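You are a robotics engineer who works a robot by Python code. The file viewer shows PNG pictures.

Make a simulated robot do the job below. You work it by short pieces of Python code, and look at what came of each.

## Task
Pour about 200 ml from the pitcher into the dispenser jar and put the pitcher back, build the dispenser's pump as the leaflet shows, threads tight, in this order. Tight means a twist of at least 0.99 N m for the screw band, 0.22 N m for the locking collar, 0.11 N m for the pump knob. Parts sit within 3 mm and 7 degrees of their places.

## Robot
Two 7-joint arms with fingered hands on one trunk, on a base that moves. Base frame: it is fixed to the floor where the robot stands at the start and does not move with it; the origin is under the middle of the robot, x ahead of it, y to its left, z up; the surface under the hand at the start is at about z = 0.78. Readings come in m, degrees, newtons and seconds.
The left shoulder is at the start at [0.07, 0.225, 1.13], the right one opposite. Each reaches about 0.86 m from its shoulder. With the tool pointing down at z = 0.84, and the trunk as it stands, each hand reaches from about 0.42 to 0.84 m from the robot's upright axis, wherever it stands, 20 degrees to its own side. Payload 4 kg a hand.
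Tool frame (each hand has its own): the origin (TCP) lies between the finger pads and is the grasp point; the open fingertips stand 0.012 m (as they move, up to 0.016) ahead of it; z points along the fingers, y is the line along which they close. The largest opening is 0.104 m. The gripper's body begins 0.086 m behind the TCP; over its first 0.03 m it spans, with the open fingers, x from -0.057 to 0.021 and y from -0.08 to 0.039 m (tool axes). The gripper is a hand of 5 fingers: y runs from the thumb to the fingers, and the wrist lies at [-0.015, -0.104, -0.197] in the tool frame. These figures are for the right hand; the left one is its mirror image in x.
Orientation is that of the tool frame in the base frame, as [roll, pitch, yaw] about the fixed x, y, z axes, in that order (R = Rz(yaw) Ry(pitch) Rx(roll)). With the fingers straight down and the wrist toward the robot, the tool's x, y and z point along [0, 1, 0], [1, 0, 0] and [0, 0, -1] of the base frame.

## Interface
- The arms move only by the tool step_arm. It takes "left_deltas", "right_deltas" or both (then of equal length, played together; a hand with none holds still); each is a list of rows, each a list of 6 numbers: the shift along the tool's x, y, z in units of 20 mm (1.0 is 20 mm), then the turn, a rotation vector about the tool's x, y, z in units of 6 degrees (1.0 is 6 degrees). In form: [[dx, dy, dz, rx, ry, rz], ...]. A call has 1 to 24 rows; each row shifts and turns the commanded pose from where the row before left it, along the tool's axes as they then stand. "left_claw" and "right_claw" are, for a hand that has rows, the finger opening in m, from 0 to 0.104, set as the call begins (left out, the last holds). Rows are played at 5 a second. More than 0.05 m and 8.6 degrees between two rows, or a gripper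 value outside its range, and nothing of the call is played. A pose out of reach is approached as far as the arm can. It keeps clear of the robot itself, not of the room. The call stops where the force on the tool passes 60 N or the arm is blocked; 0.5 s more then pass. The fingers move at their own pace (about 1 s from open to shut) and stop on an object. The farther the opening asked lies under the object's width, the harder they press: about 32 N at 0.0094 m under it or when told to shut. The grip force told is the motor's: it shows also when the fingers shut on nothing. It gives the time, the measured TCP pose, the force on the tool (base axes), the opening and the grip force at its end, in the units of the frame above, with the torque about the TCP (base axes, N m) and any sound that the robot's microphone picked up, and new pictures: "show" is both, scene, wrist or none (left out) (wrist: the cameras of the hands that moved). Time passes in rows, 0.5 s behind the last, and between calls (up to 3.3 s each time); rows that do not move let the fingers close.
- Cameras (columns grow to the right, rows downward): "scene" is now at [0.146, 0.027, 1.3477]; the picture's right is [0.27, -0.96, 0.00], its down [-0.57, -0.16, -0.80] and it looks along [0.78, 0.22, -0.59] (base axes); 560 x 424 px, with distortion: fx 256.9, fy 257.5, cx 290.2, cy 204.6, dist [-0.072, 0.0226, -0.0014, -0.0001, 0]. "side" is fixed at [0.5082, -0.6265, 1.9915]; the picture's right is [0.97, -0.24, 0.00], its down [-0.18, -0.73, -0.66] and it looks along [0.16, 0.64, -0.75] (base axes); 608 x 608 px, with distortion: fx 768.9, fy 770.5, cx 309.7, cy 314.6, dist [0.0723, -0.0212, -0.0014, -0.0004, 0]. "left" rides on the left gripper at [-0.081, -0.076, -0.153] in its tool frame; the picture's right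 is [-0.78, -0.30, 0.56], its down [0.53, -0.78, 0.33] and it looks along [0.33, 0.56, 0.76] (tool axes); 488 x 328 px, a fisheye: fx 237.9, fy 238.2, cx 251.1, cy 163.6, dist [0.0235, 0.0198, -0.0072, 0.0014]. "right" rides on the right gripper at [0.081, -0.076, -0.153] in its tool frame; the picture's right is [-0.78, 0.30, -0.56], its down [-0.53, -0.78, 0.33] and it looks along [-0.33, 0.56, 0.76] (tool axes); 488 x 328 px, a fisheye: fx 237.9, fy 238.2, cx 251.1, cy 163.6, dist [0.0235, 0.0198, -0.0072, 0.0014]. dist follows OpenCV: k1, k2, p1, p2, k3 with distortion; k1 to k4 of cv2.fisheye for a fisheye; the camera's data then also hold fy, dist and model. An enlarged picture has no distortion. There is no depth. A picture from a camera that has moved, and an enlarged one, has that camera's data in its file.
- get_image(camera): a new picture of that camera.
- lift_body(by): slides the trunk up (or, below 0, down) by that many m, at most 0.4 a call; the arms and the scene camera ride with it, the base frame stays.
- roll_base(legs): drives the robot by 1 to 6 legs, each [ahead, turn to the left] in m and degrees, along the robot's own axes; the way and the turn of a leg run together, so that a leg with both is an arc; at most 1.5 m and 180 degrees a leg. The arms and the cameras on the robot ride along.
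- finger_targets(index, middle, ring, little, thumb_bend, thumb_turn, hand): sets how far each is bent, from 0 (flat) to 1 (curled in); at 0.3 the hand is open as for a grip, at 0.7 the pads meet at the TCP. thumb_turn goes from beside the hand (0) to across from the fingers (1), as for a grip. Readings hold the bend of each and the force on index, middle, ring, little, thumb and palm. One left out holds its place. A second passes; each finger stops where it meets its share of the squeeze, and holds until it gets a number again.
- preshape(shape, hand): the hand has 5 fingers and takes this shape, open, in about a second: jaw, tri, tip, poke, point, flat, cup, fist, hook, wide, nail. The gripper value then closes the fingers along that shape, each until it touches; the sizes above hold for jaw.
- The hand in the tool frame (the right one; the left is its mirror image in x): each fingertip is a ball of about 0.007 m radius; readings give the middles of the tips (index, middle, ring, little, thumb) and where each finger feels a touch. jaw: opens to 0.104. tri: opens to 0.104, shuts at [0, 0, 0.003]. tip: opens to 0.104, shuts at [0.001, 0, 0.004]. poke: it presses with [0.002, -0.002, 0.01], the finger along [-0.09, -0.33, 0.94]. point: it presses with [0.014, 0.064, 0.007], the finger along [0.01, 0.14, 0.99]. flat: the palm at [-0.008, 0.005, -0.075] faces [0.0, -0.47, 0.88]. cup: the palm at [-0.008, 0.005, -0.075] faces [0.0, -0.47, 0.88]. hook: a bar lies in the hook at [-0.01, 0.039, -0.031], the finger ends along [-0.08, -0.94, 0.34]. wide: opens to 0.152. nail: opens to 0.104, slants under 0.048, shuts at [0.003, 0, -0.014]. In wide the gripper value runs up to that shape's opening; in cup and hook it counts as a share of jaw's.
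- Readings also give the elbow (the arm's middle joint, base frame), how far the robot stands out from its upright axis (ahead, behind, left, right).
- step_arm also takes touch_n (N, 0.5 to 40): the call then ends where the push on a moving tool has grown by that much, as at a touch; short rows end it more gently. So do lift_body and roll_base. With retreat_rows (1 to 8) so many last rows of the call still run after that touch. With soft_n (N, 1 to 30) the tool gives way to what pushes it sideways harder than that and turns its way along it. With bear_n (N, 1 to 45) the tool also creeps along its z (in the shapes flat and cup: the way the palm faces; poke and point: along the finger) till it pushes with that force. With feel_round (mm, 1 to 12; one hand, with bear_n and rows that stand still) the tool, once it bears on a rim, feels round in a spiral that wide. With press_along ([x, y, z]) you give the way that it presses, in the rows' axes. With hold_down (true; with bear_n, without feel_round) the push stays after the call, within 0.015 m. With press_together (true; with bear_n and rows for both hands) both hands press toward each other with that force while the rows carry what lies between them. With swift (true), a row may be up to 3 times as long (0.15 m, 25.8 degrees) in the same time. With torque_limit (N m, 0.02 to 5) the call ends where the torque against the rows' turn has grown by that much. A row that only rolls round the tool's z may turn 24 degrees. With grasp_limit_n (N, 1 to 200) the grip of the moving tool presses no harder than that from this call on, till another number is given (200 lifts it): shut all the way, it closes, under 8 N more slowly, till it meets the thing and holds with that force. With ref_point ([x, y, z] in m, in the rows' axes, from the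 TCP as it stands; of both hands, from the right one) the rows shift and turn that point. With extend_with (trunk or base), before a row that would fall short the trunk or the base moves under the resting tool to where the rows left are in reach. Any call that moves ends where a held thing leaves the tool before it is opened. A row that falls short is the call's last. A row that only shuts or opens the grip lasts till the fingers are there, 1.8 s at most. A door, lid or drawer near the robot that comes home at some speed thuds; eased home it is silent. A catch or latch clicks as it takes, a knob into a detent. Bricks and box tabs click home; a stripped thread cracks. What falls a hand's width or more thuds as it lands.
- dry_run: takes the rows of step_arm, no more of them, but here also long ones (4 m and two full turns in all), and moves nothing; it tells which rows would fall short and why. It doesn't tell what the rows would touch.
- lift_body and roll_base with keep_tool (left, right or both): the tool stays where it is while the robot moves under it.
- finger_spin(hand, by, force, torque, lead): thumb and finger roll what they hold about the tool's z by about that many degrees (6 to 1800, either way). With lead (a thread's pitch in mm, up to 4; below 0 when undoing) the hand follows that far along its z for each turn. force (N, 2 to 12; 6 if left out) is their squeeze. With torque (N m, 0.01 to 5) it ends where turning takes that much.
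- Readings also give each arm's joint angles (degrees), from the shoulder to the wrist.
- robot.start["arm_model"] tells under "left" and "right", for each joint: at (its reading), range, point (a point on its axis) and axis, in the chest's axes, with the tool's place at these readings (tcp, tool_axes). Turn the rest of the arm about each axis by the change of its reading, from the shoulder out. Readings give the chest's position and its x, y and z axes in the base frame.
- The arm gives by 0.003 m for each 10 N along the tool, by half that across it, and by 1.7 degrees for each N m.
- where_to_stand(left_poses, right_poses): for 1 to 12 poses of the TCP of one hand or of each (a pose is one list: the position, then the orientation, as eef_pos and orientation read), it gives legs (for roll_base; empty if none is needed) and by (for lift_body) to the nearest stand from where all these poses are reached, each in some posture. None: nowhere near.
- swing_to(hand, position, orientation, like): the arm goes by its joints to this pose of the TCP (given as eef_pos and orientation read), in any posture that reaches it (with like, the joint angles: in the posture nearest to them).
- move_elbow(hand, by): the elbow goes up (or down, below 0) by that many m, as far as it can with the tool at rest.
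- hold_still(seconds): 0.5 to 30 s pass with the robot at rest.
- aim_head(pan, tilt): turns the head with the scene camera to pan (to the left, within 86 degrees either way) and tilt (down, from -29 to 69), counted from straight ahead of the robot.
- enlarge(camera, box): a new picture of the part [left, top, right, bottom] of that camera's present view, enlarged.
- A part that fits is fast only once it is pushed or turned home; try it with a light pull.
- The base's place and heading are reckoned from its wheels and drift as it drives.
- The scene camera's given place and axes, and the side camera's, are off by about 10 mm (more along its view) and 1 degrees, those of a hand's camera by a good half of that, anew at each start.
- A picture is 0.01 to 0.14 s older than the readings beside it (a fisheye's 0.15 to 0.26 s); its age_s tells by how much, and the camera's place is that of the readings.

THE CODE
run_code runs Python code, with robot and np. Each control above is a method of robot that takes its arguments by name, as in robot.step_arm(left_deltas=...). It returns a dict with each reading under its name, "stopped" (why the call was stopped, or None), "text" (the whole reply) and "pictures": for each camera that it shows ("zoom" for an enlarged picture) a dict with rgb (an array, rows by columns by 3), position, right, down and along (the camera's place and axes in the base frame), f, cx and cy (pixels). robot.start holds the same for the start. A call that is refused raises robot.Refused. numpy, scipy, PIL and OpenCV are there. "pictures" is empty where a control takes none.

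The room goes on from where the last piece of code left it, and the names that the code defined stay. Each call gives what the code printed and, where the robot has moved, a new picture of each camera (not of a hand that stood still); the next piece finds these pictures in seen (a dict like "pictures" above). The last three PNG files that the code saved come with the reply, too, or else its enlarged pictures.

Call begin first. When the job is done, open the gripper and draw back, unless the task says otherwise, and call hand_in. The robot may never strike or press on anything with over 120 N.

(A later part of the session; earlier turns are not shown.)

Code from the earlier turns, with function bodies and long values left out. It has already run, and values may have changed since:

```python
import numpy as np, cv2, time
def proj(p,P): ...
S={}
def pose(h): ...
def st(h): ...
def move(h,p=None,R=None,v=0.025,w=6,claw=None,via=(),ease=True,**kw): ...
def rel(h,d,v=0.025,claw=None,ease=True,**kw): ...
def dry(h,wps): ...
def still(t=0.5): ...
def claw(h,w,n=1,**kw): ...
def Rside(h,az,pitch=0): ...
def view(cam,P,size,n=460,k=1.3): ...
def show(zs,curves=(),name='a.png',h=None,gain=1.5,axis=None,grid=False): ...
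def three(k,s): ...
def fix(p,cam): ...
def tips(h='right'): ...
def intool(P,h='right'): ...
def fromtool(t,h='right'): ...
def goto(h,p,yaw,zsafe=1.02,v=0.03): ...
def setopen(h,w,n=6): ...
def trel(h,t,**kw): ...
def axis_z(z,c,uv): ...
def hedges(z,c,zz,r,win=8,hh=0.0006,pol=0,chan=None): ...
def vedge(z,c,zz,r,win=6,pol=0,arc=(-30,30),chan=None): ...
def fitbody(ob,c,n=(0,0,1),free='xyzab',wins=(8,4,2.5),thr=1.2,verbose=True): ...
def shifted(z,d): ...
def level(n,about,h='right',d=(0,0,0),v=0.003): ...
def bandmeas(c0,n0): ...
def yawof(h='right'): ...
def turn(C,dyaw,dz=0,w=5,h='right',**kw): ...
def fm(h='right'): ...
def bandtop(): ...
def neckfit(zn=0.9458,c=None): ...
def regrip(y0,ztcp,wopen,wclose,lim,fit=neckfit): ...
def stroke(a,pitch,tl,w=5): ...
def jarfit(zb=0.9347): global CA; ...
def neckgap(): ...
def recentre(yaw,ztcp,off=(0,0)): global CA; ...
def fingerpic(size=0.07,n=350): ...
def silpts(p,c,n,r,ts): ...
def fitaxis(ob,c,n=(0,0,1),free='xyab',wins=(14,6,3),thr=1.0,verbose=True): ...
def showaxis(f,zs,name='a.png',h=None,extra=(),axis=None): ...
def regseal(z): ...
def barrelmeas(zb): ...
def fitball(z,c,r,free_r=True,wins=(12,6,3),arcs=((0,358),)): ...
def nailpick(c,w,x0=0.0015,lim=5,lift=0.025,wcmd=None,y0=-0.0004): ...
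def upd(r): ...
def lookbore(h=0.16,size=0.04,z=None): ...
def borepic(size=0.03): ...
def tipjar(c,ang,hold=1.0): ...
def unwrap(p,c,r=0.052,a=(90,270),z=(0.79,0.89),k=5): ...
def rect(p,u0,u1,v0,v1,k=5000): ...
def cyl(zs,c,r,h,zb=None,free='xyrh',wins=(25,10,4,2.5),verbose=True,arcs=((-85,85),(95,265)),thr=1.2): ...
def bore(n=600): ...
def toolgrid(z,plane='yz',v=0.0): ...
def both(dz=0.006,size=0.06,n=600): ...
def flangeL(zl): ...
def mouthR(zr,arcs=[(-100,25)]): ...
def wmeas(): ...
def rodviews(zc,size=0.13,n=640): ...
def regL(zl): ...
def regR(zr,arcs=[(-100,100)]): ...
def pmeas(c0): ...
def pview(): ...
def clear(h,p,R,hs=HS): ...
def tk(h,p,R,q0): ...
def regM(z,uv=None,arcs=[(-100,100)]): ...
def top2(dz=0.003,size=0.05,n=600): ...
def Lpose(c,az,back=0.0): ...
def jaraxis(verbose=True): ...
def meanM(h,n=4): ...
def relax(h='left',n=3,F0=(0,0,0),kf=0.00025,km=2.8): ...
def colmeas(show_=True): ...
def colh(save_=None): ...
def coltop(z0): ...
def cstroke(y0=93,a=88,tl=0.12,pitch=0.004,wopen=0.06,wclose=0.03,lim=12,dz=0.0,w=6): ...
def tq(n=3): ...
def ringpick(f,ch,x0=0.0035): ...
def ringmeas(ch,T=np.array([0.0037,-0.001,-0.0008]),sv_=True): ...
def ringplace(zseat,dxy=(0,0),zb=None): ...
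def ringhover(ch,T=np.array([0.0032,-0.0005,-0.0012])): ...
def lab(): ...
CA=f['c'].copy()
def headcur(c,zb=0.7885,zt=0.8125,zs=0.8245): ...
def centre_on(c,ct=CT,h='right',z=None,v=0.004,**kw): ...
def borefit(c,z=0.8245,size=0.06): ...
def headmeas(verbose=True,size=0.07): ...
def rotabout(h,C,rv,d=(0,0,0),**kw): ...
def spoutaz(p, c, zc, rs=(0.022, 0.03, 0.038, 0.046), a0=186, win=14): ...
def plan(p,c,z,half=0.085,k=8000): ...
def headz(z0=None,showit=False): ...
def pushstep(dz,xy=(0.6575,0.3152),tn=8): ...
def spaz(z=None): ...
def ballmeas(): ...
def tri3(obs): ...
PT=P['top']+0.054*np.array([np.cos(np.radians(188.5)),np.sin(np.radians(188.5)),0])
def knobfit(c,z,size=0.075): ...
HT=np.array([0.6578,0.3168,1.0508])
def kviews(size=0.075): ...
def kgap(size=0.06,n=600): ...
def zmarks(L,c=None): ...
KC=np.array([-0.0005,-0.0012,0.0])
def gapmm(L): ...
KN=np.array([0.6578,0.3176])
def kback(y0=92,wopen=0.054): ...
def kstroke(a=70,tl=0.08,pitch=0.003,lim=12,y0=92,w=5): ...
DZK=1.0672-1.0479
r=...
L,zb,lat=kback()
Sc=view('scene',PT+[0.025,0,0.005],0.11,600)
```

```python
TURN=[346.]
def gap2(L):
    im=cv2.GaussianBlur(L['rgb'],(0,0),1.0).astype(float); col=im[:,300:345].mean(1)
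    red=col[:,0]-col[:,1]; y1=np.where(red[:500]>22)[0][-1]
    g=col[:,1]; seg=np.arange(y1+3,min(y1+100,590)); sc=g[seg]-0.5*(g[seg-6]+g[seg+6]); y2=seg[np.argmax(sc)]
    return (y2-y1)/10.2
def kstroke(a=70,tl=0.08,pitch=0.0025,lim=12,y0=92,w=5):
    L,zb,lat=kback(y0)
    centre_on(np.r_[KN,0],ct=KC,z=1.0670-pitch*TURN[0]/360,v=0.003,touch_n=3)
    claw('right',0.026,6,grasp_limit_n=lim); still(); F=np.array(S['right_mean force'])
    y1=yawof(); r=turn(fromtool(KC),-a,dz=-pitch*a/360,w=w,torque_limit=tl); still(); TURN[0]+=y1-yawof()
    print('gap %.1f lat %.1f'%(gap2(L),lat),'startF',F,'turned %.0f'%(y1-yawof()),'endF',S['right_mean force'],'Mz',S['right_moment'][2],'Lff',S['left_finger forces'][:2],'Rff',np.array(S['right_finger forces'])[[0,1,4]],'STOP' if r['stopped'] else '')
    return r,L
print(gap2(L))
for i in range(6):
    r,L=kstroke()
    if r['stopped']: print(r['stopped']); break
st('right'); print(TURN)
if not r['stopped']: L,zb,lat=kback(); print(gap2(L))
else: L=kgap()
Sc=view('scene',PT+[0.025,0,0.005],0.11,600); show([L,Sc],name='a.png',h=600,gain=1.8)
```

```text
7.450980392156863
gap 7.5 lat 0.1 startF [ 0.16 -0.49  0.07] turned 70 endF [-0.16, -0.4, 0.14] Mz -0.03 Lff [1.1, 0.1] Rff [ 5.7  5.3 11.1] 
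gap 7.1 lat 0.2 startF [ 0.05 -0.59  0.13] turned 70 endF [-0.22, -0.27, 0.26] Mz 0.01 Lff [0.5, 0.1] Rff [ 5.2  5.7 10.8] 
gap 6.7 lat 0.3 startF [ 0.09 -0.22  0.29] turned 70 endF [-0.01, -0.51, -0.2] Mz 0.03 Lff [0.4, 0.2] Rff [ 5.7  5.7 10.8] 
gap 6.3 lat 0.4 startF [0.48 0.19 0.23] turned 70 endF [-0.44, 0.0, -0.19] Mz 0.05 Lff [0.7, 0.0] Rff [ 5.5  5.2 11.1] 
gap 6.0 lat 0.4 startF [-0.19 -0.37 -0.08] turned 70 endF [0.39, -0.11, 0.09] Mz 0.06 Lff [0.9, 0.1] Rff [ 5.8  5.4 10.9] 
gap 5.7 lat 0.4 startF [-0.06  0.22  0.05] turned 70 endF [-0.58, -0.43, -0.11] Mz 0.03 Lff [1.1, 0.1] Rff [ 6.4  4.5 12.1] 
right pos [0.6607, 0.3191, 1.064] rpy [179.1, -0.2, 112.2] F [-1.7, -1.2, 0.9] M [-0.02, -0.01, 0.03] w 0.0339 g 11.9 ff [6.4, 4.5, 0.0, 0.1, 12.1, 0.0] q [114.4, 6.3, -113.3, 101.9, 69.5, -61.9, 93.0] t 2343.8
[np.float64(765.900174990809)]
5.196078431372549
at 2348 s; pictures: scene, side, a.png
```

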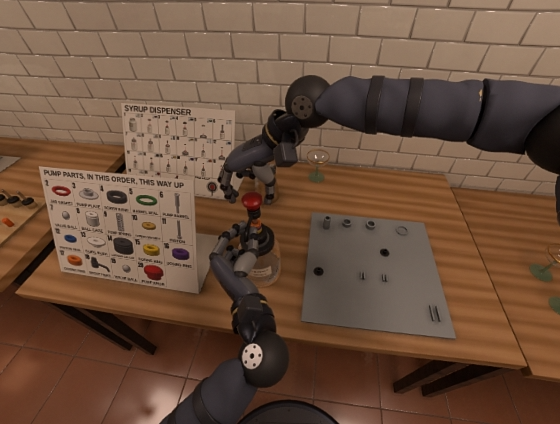

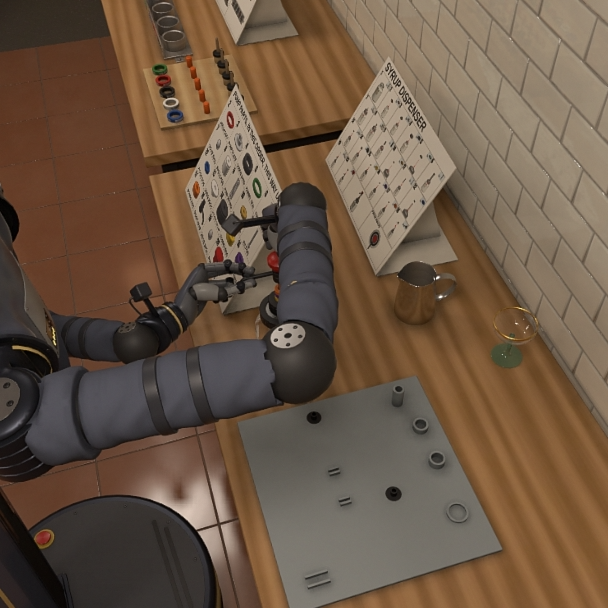

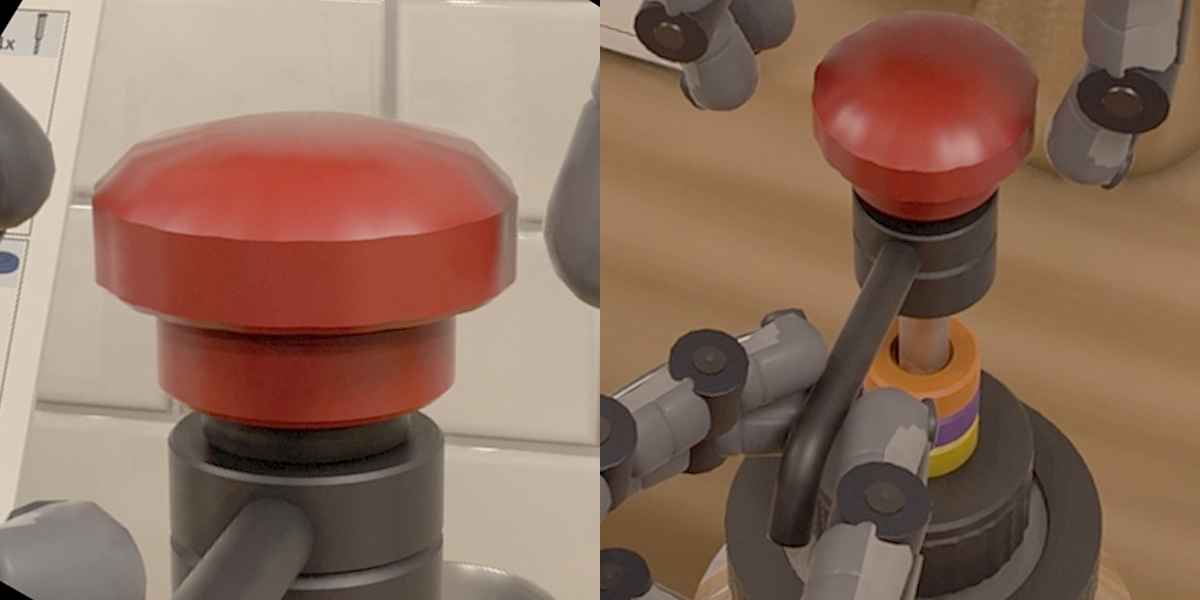

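```python
print(S['right_elbow'] if 'right_elbow' in S else [k for k in S if 'elbow' in k])
upd(robot.move_elbow(hand='right',by=-0.08)); st('right')
for i in range(6):
    r,L=kstroke(pitch=0.002)
    if r['stopped']: print(r['stopped']); break
st('right'); print(TURN)
if not r['stopped']: L,zb,lat=kback(); print(gap2(L))
else: L=kgap()
Sc=view('scene',PT+[0.025,0,0.005],0.11,600); show([L,Sc],name='a.png',h=600,gain=1.8)
```

```text
[0.6041, -0.086, 1.2932]
right pos [0.6568, 0.3191, 1.0628] rpy [179.2, -0.3, -177.8] F [0.6, -0.6, 0.9] M [-0.02, -0.02, 0.02] w 0.054 g 0.2 ff [0.1, 0.0, 0.0, 0.1, 0.0, 0.0] q [83.7, 17.9, -79.0, 88.8, 92.5, -62.0, -13.7] t 2349.5
gap 5.2 lat 0.6 startF [ 0.05 -0.31  0.22] turned 70 endF [-0.3, -0.75, 0.24] Mz -0.01 Lff [0.8, 0.2] Rff [ 5.7  5.5 11.8] 
gap 4.8 lat 0.5 startF [-0.03  0.82  0.22] turned 70 endF [-0.04, -0.54, -0.19] Mz 0.04 Lff [1.1, 0.0] Rff [ 6.   6.  11.7] 
gap 4.5 lat 0.4 startF [0.03 0.04 0.12] turned 70 endF [-0.42, -0.61, 0.03] Mz 0.0 Lff [1.1, 0.0] Rff [ 5.2  5.  10.5] 
gap 4.0 lat 0.4 startF [-0.04  0.21 -0.18] turned 70 endF [0.16, -0.17, -0.2] Mz 0.0 Lff [0.7, 0.1] Rff [ 5.8  4.9 11.3] 
STOPPED: stopped in row 14 (right hand): the torque grew by the amount asked; the commanded pose is now the measured one
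gap 3.7 lat 0.6 startF [ 0.11 -0.04  0.12] turned 66 endF [-0.7, -1.6, 0.29] Mz 0.13 Lff [2.5, 1.9] Rff [ 5.8  4.7 10.9] STOP
stopped in row 14 (right hand): the torque grew by the amount asked; the commanded pose is now the measured one
right pos [0.6593, 0.3181, 1.0623] rpy [178.4, -0.7, 115.7] F [-0.6, -1.0, -0.6] M [-0.02, 0.02, 0.13] w 0.0348 g 11.7 ff [5.8, 4.7, 0.0, 0.0, 10.9, 0.1] q [94.1, 12.4, -92.6, 103.4, 55.6, -78.3, 80.5] t 2403.5
[np.float64(1112.201573604801)]
at 2403 s; pictures: scene, right, side, a.png
```

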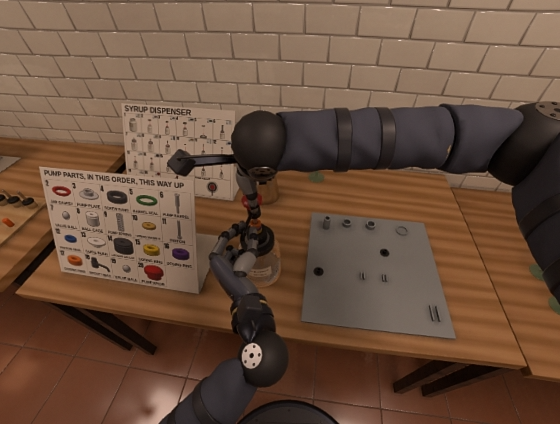

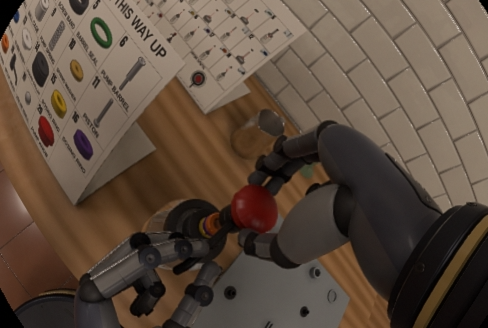

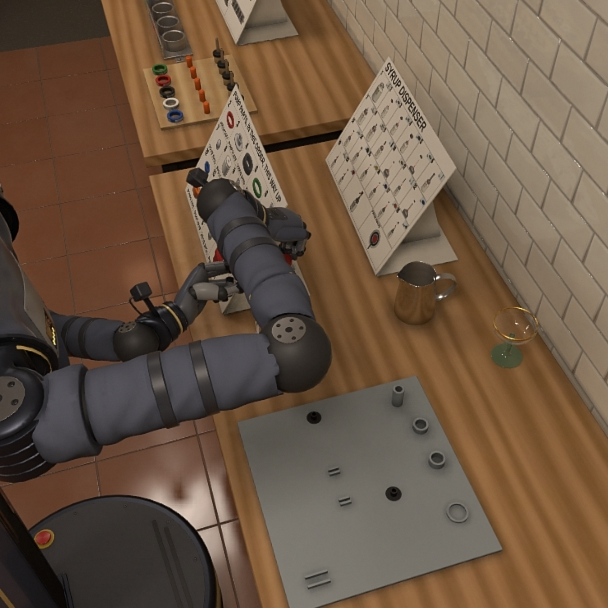

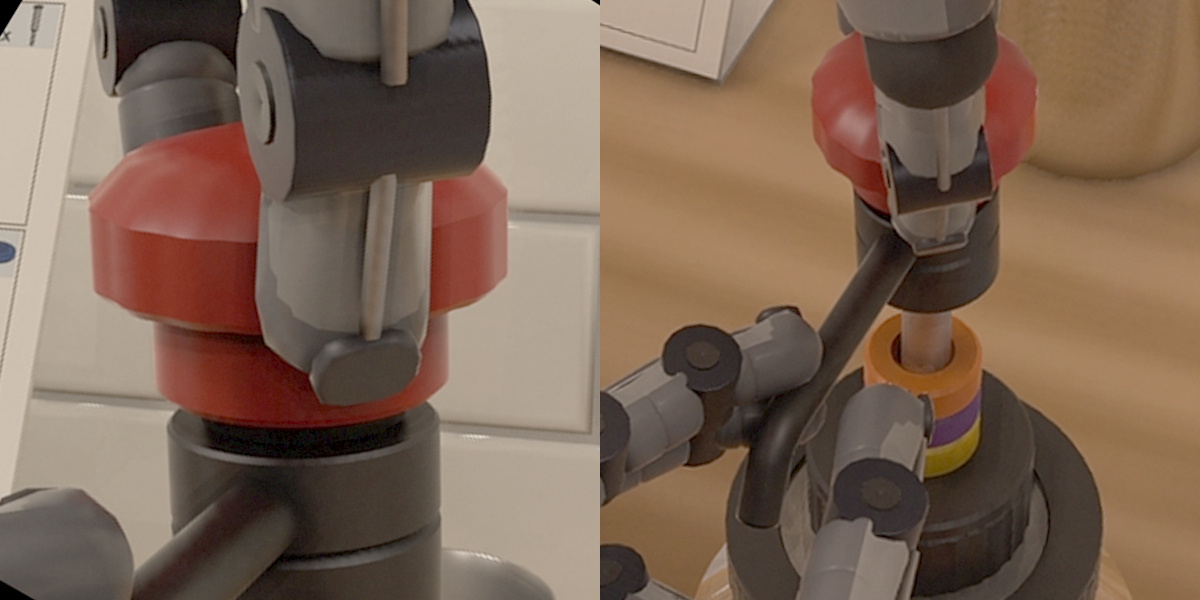

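```python
def ktq(n=4):
    Fr=[];Mr=[];Fl=[];Ml=[]
    for i in range(n):
        still(); Fr.append(S['right_mean force']); Mr.append(S['right_moment']); Fl.append(S['left_mean force']); Ml.append(S['left_moment'])
    Fr,Mr,Fl,Ml=[np.mean(x,0) for x in (Fr,Mr,Fl,Ml)]
    A=np.r_[KN,1.05]; tr=(Mr+np.cross(pose('right')[0]-A,Fr))[2]; tl=(Ml+np.cross(pose('left')[0]-A,Fl))[2]
    print('yaw %.1f  right Tz %.3f left Tz %.3f'%(yawof(),tr,tl),'Fr',np.round(Fr,2),'Fl',np.round(Fl,2),'Lff',S['left_finger forces'][:2],'Rff',np.array(S['right_finger forces'])[[0,1,4]]); return tr,tl
ktq(6); print(tips('left')[[0,1,4]],S['left_touch'])
```

```text
yaw 25.7  right Tz 0.096 left Tz -0.103 Fr [-0.26 -1.46  0.17] Fl [-0.08  2.02  0.33] Lff [2.3, 2.5] Rff [ 6.2  4.5 10.9]
[[-0.0091  0.0105  0.0038]
 [ 0.0085  0.0096  0.0045]
 [ 0.0004 -0.0109  0.0025]] [[-0.0035, 0.0085, 0.0042], [0.0029, 0.0074, 0.0038], None, None, None]
at 2407 s; pictures: scene, side
```

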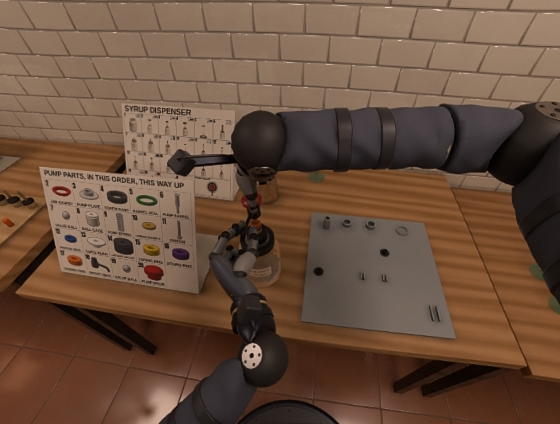

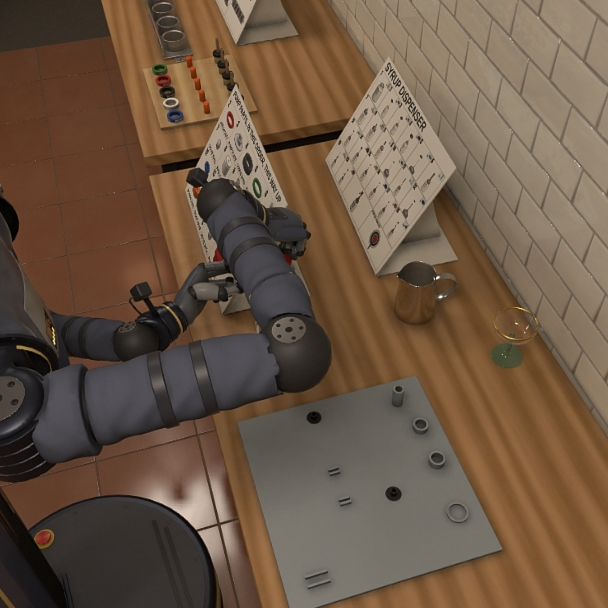

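```python
L,zb,lat=kback(80); print(gap2(L),lat)
centre_on(np.r_[KN,0],ct=KC,z=1.0670-0.002*TURN[0]/360,v=0.003,touch_n=3)
claw('right',0.022,6,grasp_limit_n=16); still(); ktq(2)
for i in range(12):
    r=turn(fromtool(KC),-3,w=1.5); t=ktq(4)
    if (t[0]-t[1])/2>0.15: break
L=kgap(); Sc=view('scene',PT+[0.025,0,0.005],0.11,600); show([L,Sc],name='a.png',h=600,gain=1.8); print(gap2(L))
```

```text
3.431372549019608 0.2
yaw 80.0  right Tz 0.005 left Tz 0.004 Fr [-0.01 -0.04  0.2 ] Fl [-0.06 -0.08  0.14] Lff [0.0, 0.1] Rff [ 8.1  6.1 14.3]
yaw 77.4  right Tz 0.012 left Tz 0.001 Fr [ 0.01 -0.43 -0.06] Fl [0.12 0.27 0.12] Lff [0.3, 0.3] Rff [ 8.8  6.  15.3]
yaw 74.3  right Tz 0.085 left Tz -0.056 Fr [-0.16 -1.12 -0.14] Fl [0.34 1.3  0.3 ] Lff [1.8, 0.9] Rff [ 8.6  6.5 15. ]
yaw 71.2  right Tz 0.106 left Tz -0.088 Fr [-0.74 -1.57 -0.04] Fl [0.57 2.   0.66] Lff [2.5, 0.8] Rff [ 8.4  6.4 14.9]
yaw 68.2  right Tz 0.115 left Tz -0.131 Fr [-0.1  -1.84 -0.08] Fl [-0.12  2.45  0.49] Lff [2.6, 1.4] Rff [ 8.1  5.9 15. ]
yaw 65.5  right Tz 0.140 left Tz -0.133 Fr [-0.34 -2.32 -0.06] Fl [-0.16  2.64  0.72] Lff [3.7, 2.8] Rff [ 8.   6.1 15.2]
yaw 62.2  right Tz 0.159 left Tz -0.152 Fr [-0.05 -2.54 -0.03] Fl [-0.11  3.17  0.52] Lff [4.1, 3.4] Rff [ 8.1  5.7 15.1]
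3.431372549019608
at 2432 s; pictures: scene, right, side, a.png
```

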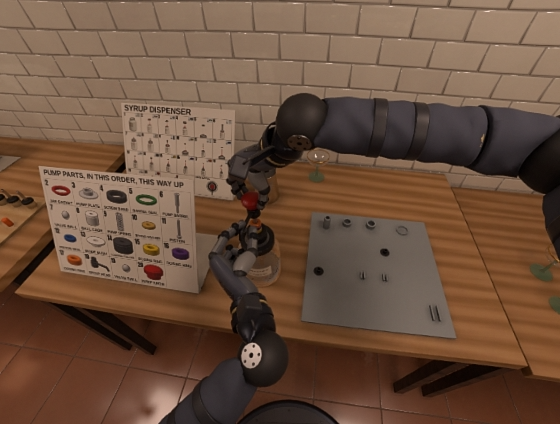

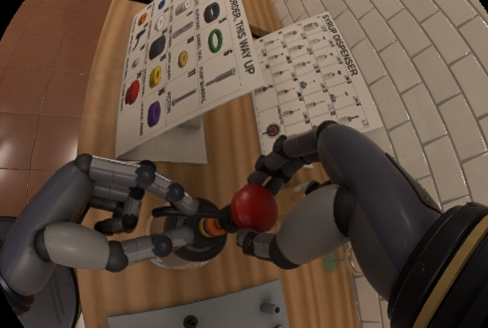

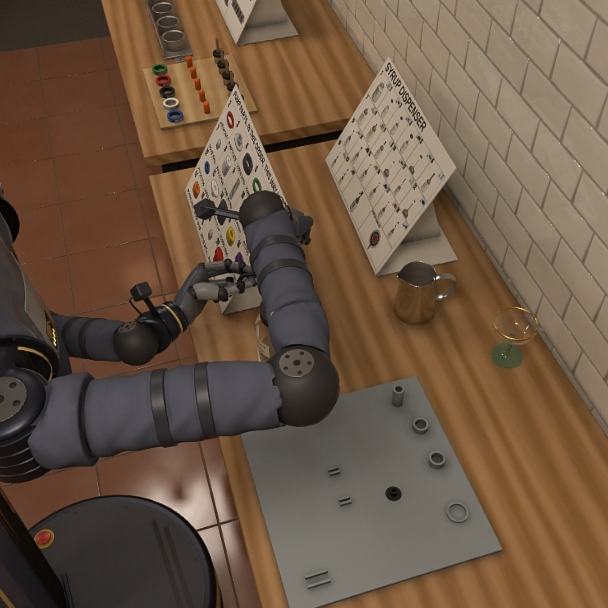

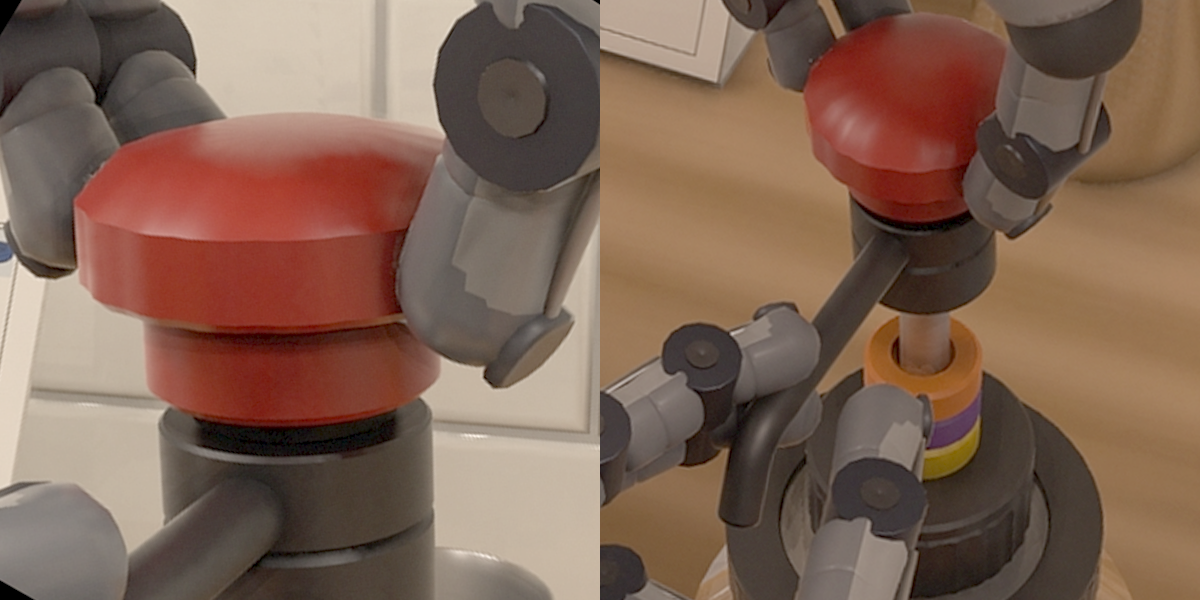

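```python
r=turn(fromtool(KC),-2.5,w=1.5); t=ktq(6); print(r['text'][-300:] if 'HEARD' in r['text'] else '')
print(tips('left')[[0,1,4]],S['left_touch'])
for i in range(3):
    r=turn(fromtool(KC),2.5,w=1.5); t=ktq(2)
    if (t[0]-t[1])/2<0.03: break
L=kgap(); Sc=view('scene',PT+[0.025,0,0.005],0.11,600); show([L,Sc],name='a.png',h=600,gain=1.8); print(gap2(L))
```

```text
yaw 60.0  right Tz 0.162 left Tz -0.171 Fr [-0.42 -2.81  0.02] Fl [0.42 3.21 0.48] Lff [4.5, 4.0] Rff [ 7.9  4.9 14.9]

[[-0.0086  0.01    0.003 ]
 [ 0.0089  0.0101  0.0038]
 [ 0.0004 -0.0109  0.0025]] [[-0.004, 0.0078, 0.0028], [0.0042, 0.0093, 0.0051], None, None, None]
yaw 62.3  right Tz 0.100 left Tz -0.096 Fr [-0.21 -1.76 -0.09] Fl [ 0.18  1.83 -0.09] Lff [2.9, 3.0] Rff [ 8.1  5.  14.2]
yaw 64.7  right Tz 0.015 left Tz -0.029 Fr [ 0.2  -0.48 -0.11] Fl [-0.26  0.49  0.61] Lff [2.7, 2.3] Rff [ 8.3  7.3 14.3]
3.5294117647058827
at 2440 s; pictures: scene, side, a.png
```

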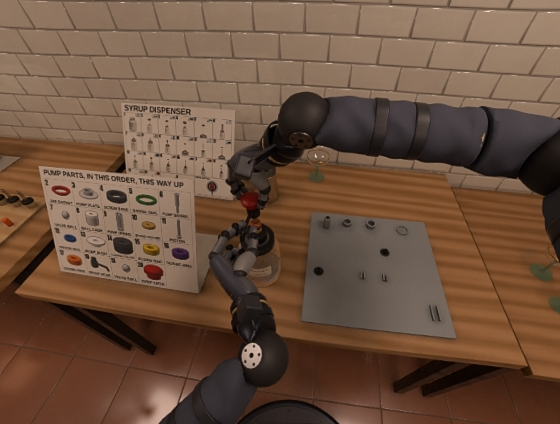

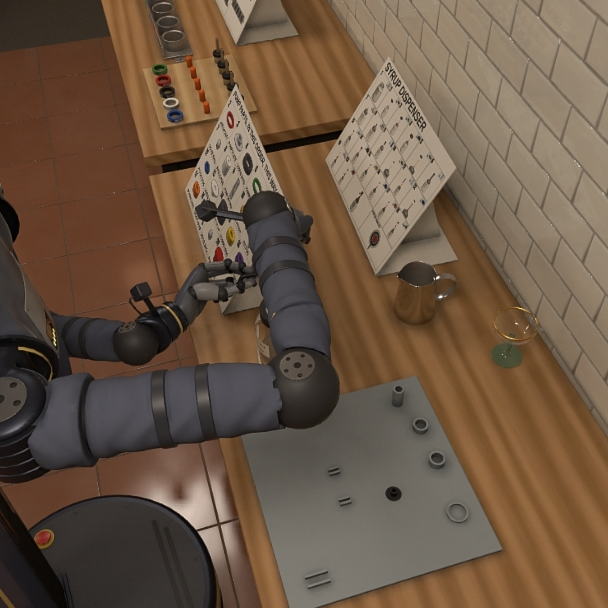

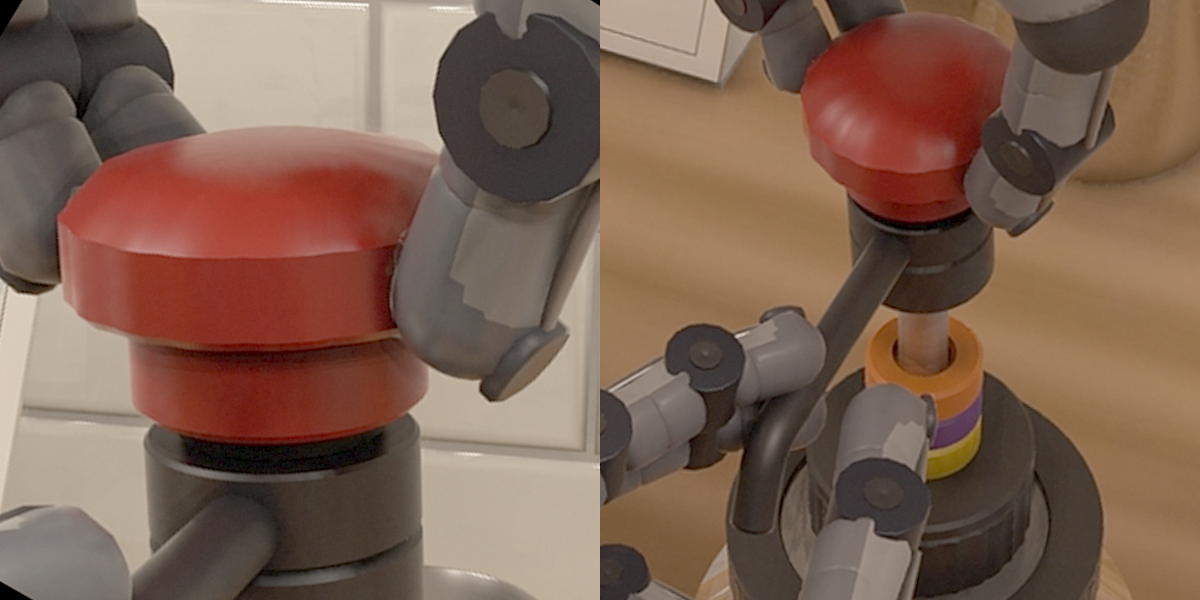

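```python
claw('right',0.046,5); still(); st('right'); st('left')
print({k:v for k,v in S.items() if k.startswith('left') and ('bend' in k or 'finger' in k)})
```

```text
right pos [0.6578, 0.3185, 1.0609] rpy [178.6, -0.9, 154.6] F [-0.3, -0.3, -0.2] M [0.02, 0.02, 0.01] w 0.046 g 0.1 ff [0.0, 0.0, 0.0, 0.0, 0.1, 0.0] q [92.7, 20.2, -91.1, 99.7, 74.5, -54.7, 31.1] t 2442.1
left pos [0.6017, 0.3124, 1.0308] rpy [-14.9, 89.7, -19.9] F [0.0, -0.2, -0.2] M [0.04, 0.01, -0.01] w 0.0066 g 0.1 ff [2.0, 2.3, 0.0, 0.0, 0.0, 0.0] q [-5.9, 8.8, -49.1, 123.0, 98.3, 73.4, -23.3] t 2442.1
{'left_bend': [0.68, 0.68, 0.95, 0.96, 0.68, 1.0], 'left_finger forces': [2.0, 2.3, 0.0, 0.0, 0.0, 0.0], 'left_fingertips': [[-0.009, 0.0097, 0.0048], [0.0086, 0.0106, 0.0039], [0.0249, -0.0075, -0.0558], [0.0368, -0.0074, -0.0618], [0.0004, -0.0109, 0.0025]]}
at 2442 s; pictures: scene, right, side
```

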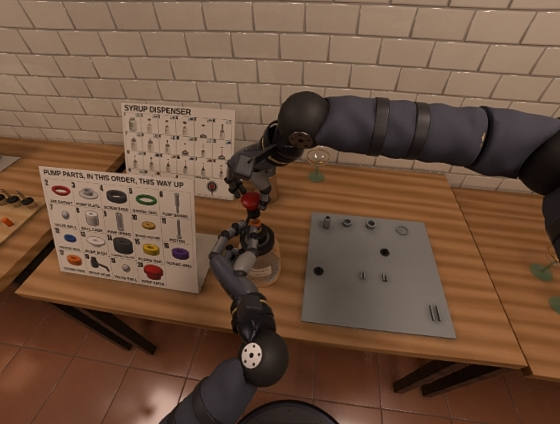

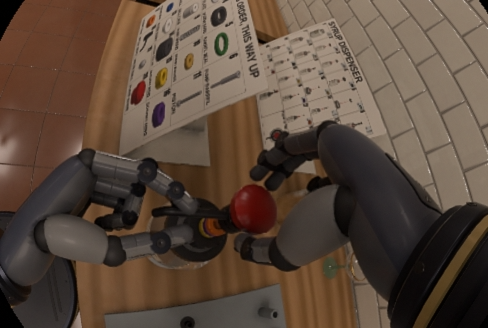

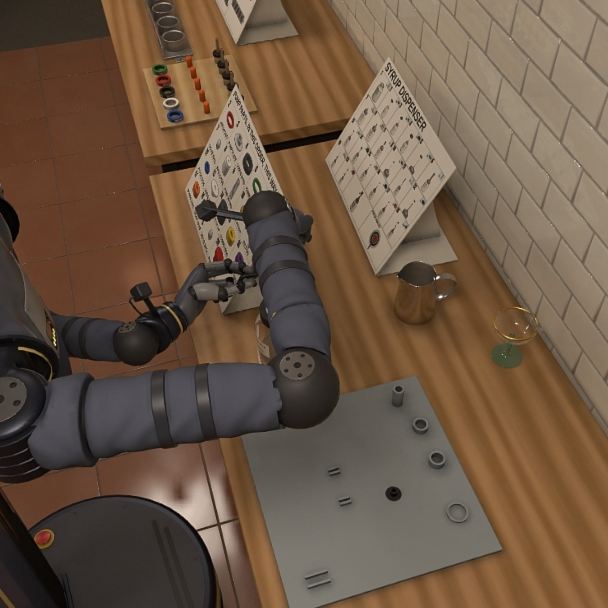

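```python
for b in (0.65,0.62,0.58,0.52):
    upd(robot.finger_targets(index=b,hand='left')); print(b,S['left_finger forces'],S['left_force'] if 'left_force' in S else '',tips('left')[[0,1]].tolist())
still(); st('left')
L=view('left',PT+[0.015,0,0],0.1,600); Sc=view('scene',PT+[0.025,0,0.005],0.11,600); show([L,Sc],name='a.png',h=600,gain=1.8)
```

```text
0.65 [0.0, 0.3, 0.0, 0.0, 0.0, 0.0]  [[-0.0088, 0.0155, 0.0036], [0.0086, 0.0106, 0.0039]]
0.62 [0.0, 0.2, 0.0, 0.0, 0.0, 0.0]  [[-0.0071, 0.0169, 0.004], [0.0086, 0.0106, 0.0039]]
0.58 [0.1, 0.2, 0.0, 0.0, 0.0, 0.0]  [[-0.0057, 0.0238, 0.0038], [0.0086, 0.0106, 0.0039]]
0.52 [0.1, 0.2, 0.0, 0.1, 0.0, 0.0]  [[-0.0058, 0.0302, 0.0038], [0.0086, 0.0106, 0.0039]]
left pos [0.6017, 0.3124, 1.0309] rpy [-14.9, 89.7, -19.9] F [-0.1, -0.6, -0.6] M [0.03, -0.02, 0.01] w 0.0271 g 0.1 ff [0.1, 0.2, 0.0, 0.0, 0.1, 0.0] q [-5.9, 8.8, -49.1, 123.0, 98.3, 73.4, -23.3] t 2446.7
at 2447 s; pictures: scene, left, side, a.png
```

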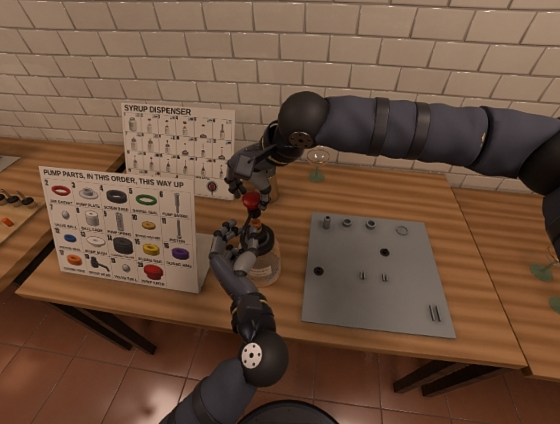

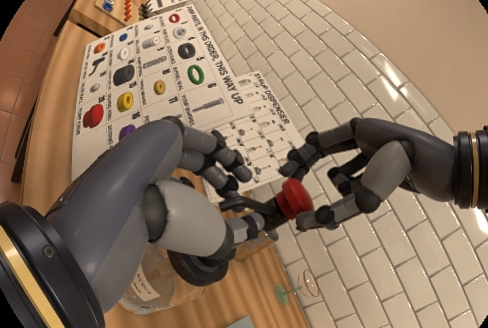

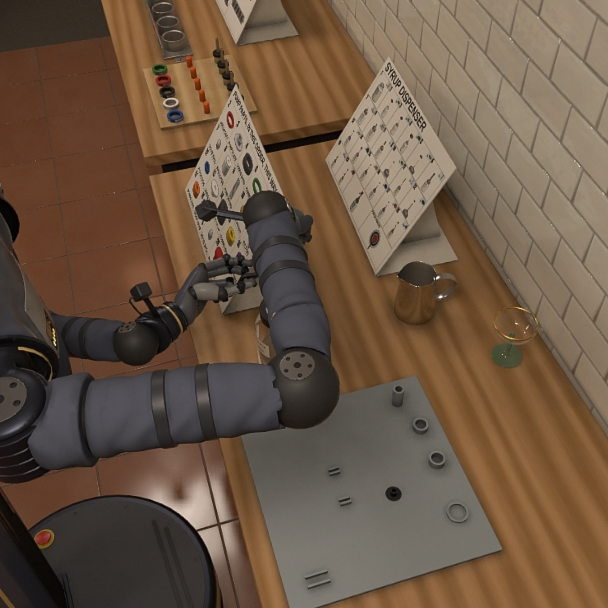

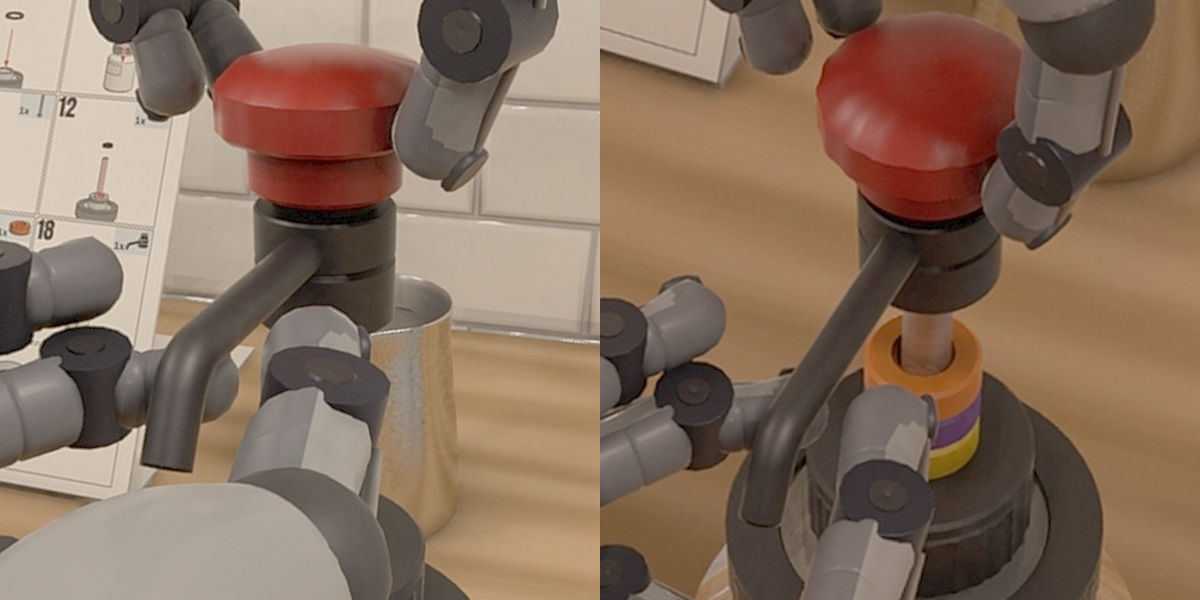

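```python
for b in (0.65,0.62,0.56):
    upd(robot.finger_targets(middle=b,hand='left')); print(b,S['left_finger forces'])
claw('left',0.045,5); still(); st('left'); print(tips('left')[[0,1,4]])
pl,Rl=pose('left')
print(dry('left',[(pl-0.05*Rl[:,2],Rl)]))
r=rel('left',-0.05*Rl[:,2],v=0.008,touch_n=2); print(r['stopped']); still(); st('left')
claw('right',0.06,4); r=rel('right',[0,0,0.04],v=0.008,touch_n=3); still()
L=view('left',PT+[0.025,0,-0.01],0.14,600); Sc=view('scene',PT+[0.025,0,-0.01],0.14,600); show([L,Sc],name='a.png',h=600,gain=1.8)
```

```text
0.65 [0.0, 0.0, 0.0, 0.1, 0.0, 0.0]
0.62 [0.0, 0.1, 0.1, 0.0, 0.1, 0.0]
0.56 [0.0, 0.0, 0.0, 0.0, 0.1, 0.1]
left pos [0.6016, 0.3124, 1.0309] rpy [-14.9, 89.7, -19.9] F [0.1, 0.0, -0.2] M [-0.01, -0.02, 0.0] w 0.043 g 0.1 ff [0.0, 0.0, 0.1, 0.0, 0.1, 0.1] q [-5.9, 8.8, -49.1, 123.0, 98.3, 73.4, -23.3] t 2451.7
[[-0.0093  0.0296  0.0036]
 [ 0.0093  0.0295  0.0041]
 [ 0.0002 -0.0299  0.0032]]
every row is in reach
left fingertips at the last pose, as now bent (base frame): [[0.559, 0.344, 1.041], [0.559, 0.344, 1.023], [0.497, 0.314, 1.006], [0.49, 0.313, 0.994], [0.553, 0.286, 1.032]]
None
left pos [0.5537, 0.316, 1.0316] rpy [-14.9, 89.7, -19.9] F [0.3, 0.4, -0.4] M [0.03, 0.0, 0.02] w 0.043 g 0.0 ff [0.0, 0.1, 0.0, 0.0, 0.0, 0.0] q [-12.9, 12.9, -52.2, 128.8, 92.9, 75.1, -21.2] t 2454.8
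at 2459 s; pictures: scene, right, left, side, a.png
```

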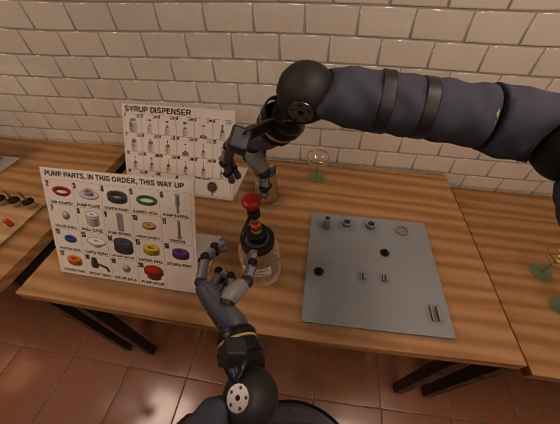

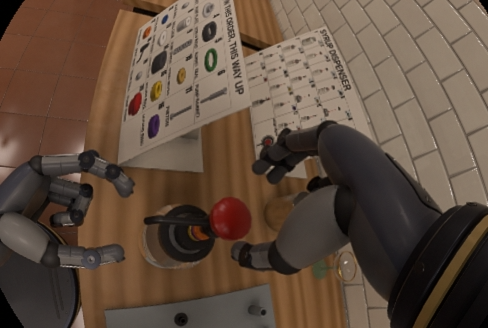

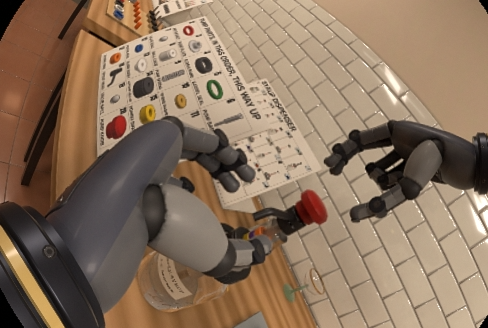

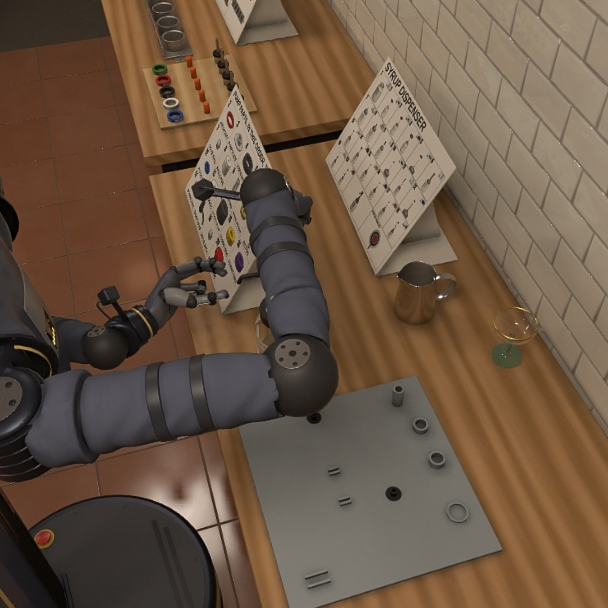

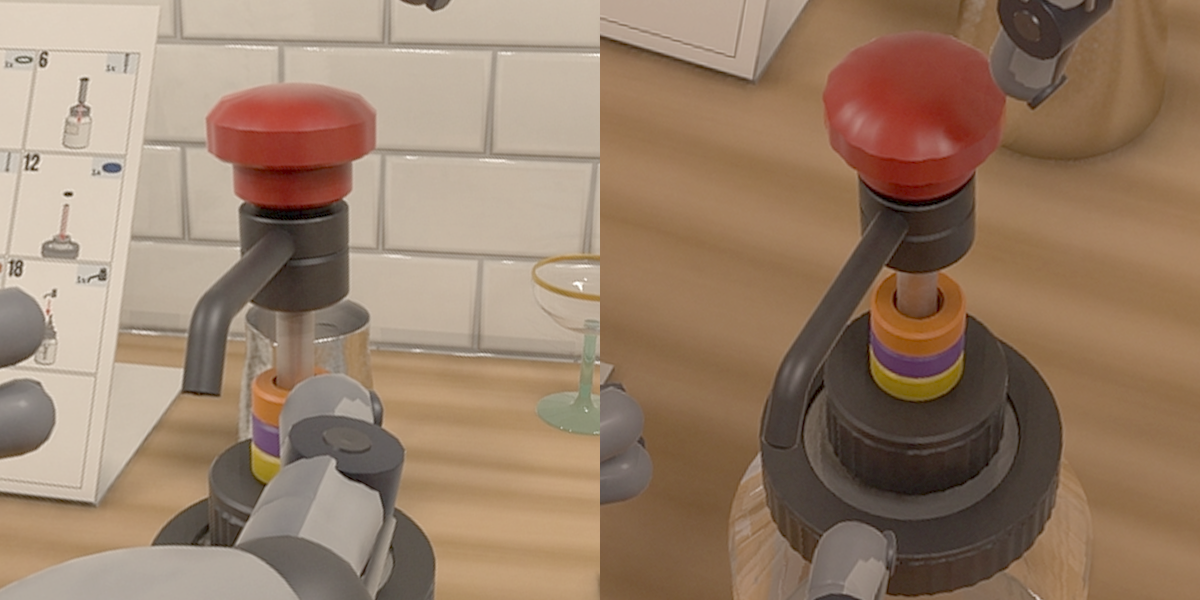

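```python
Rv=Rside('left',-22,0); cam_t=np.array([-0.081,-0.076,-0.153])
# put the left camera on the label's azimuth, 0.29 m from the jar's axis
camp=np.r_[CA[:2]+0.29*np.array([np.cos(np.radians(185.3)),np.sin(np.radians(185.3))]),0.965]; pv=camp-Rv@cam_t; print(pv)
print(dry('left',[(pv,Rv)]))
```

```text
[0.5384 0.3036 0.884 ]
every row is in reach
left fingertips at the last pose, as now bent (base frame): [[0.552, 0.329, 0.893], [0.552, 0.329, 0.875], [0.484, 0.317, 0.859], [0.477, 0.319, 0.847], [0.529, 0.274, 0.884]]
at 2459 s; pictures: scene, side
```

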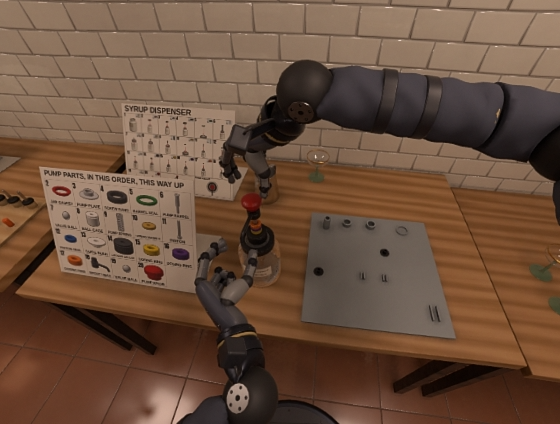

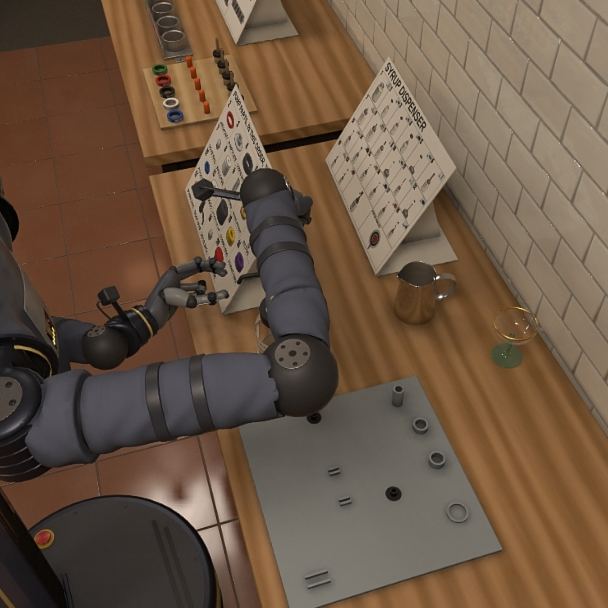

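```python
pv[2]=0.865
r=move('left',pv,Rv,v=0.02,touch_n=5); print(r['stopped']); claw('left',0.10,5); still(); st('left')
def front():
    F=view('left',np.r_[CA[:2],0.945],0.30,1000); d=F['position']-CA; print('cam az %.1f'%(np.degrees(np.arctan2(d[1],d[0]))%360)); return F
F=front(); show([F],name='a.png',h=1000,gain=1.5)
```

```text
None
left pos [0.5375, 0.3024, 0.8649] rpy [6.2, 89.8, -15.7] F [0.6, 1.0, 0.0] M [-0.01, -0.04, -0.01] w 0.0976 g 0.2 ff [0.1, 0.0, 0.0, 0.0, 0.0, 0.0] q [-12.5, 26.2, -56.3, 104.0, 86.4, 65.0, 16.4] t 2468.3
cam az 185.9
at 2468 s; pictures: scene, left, side, a.png
```

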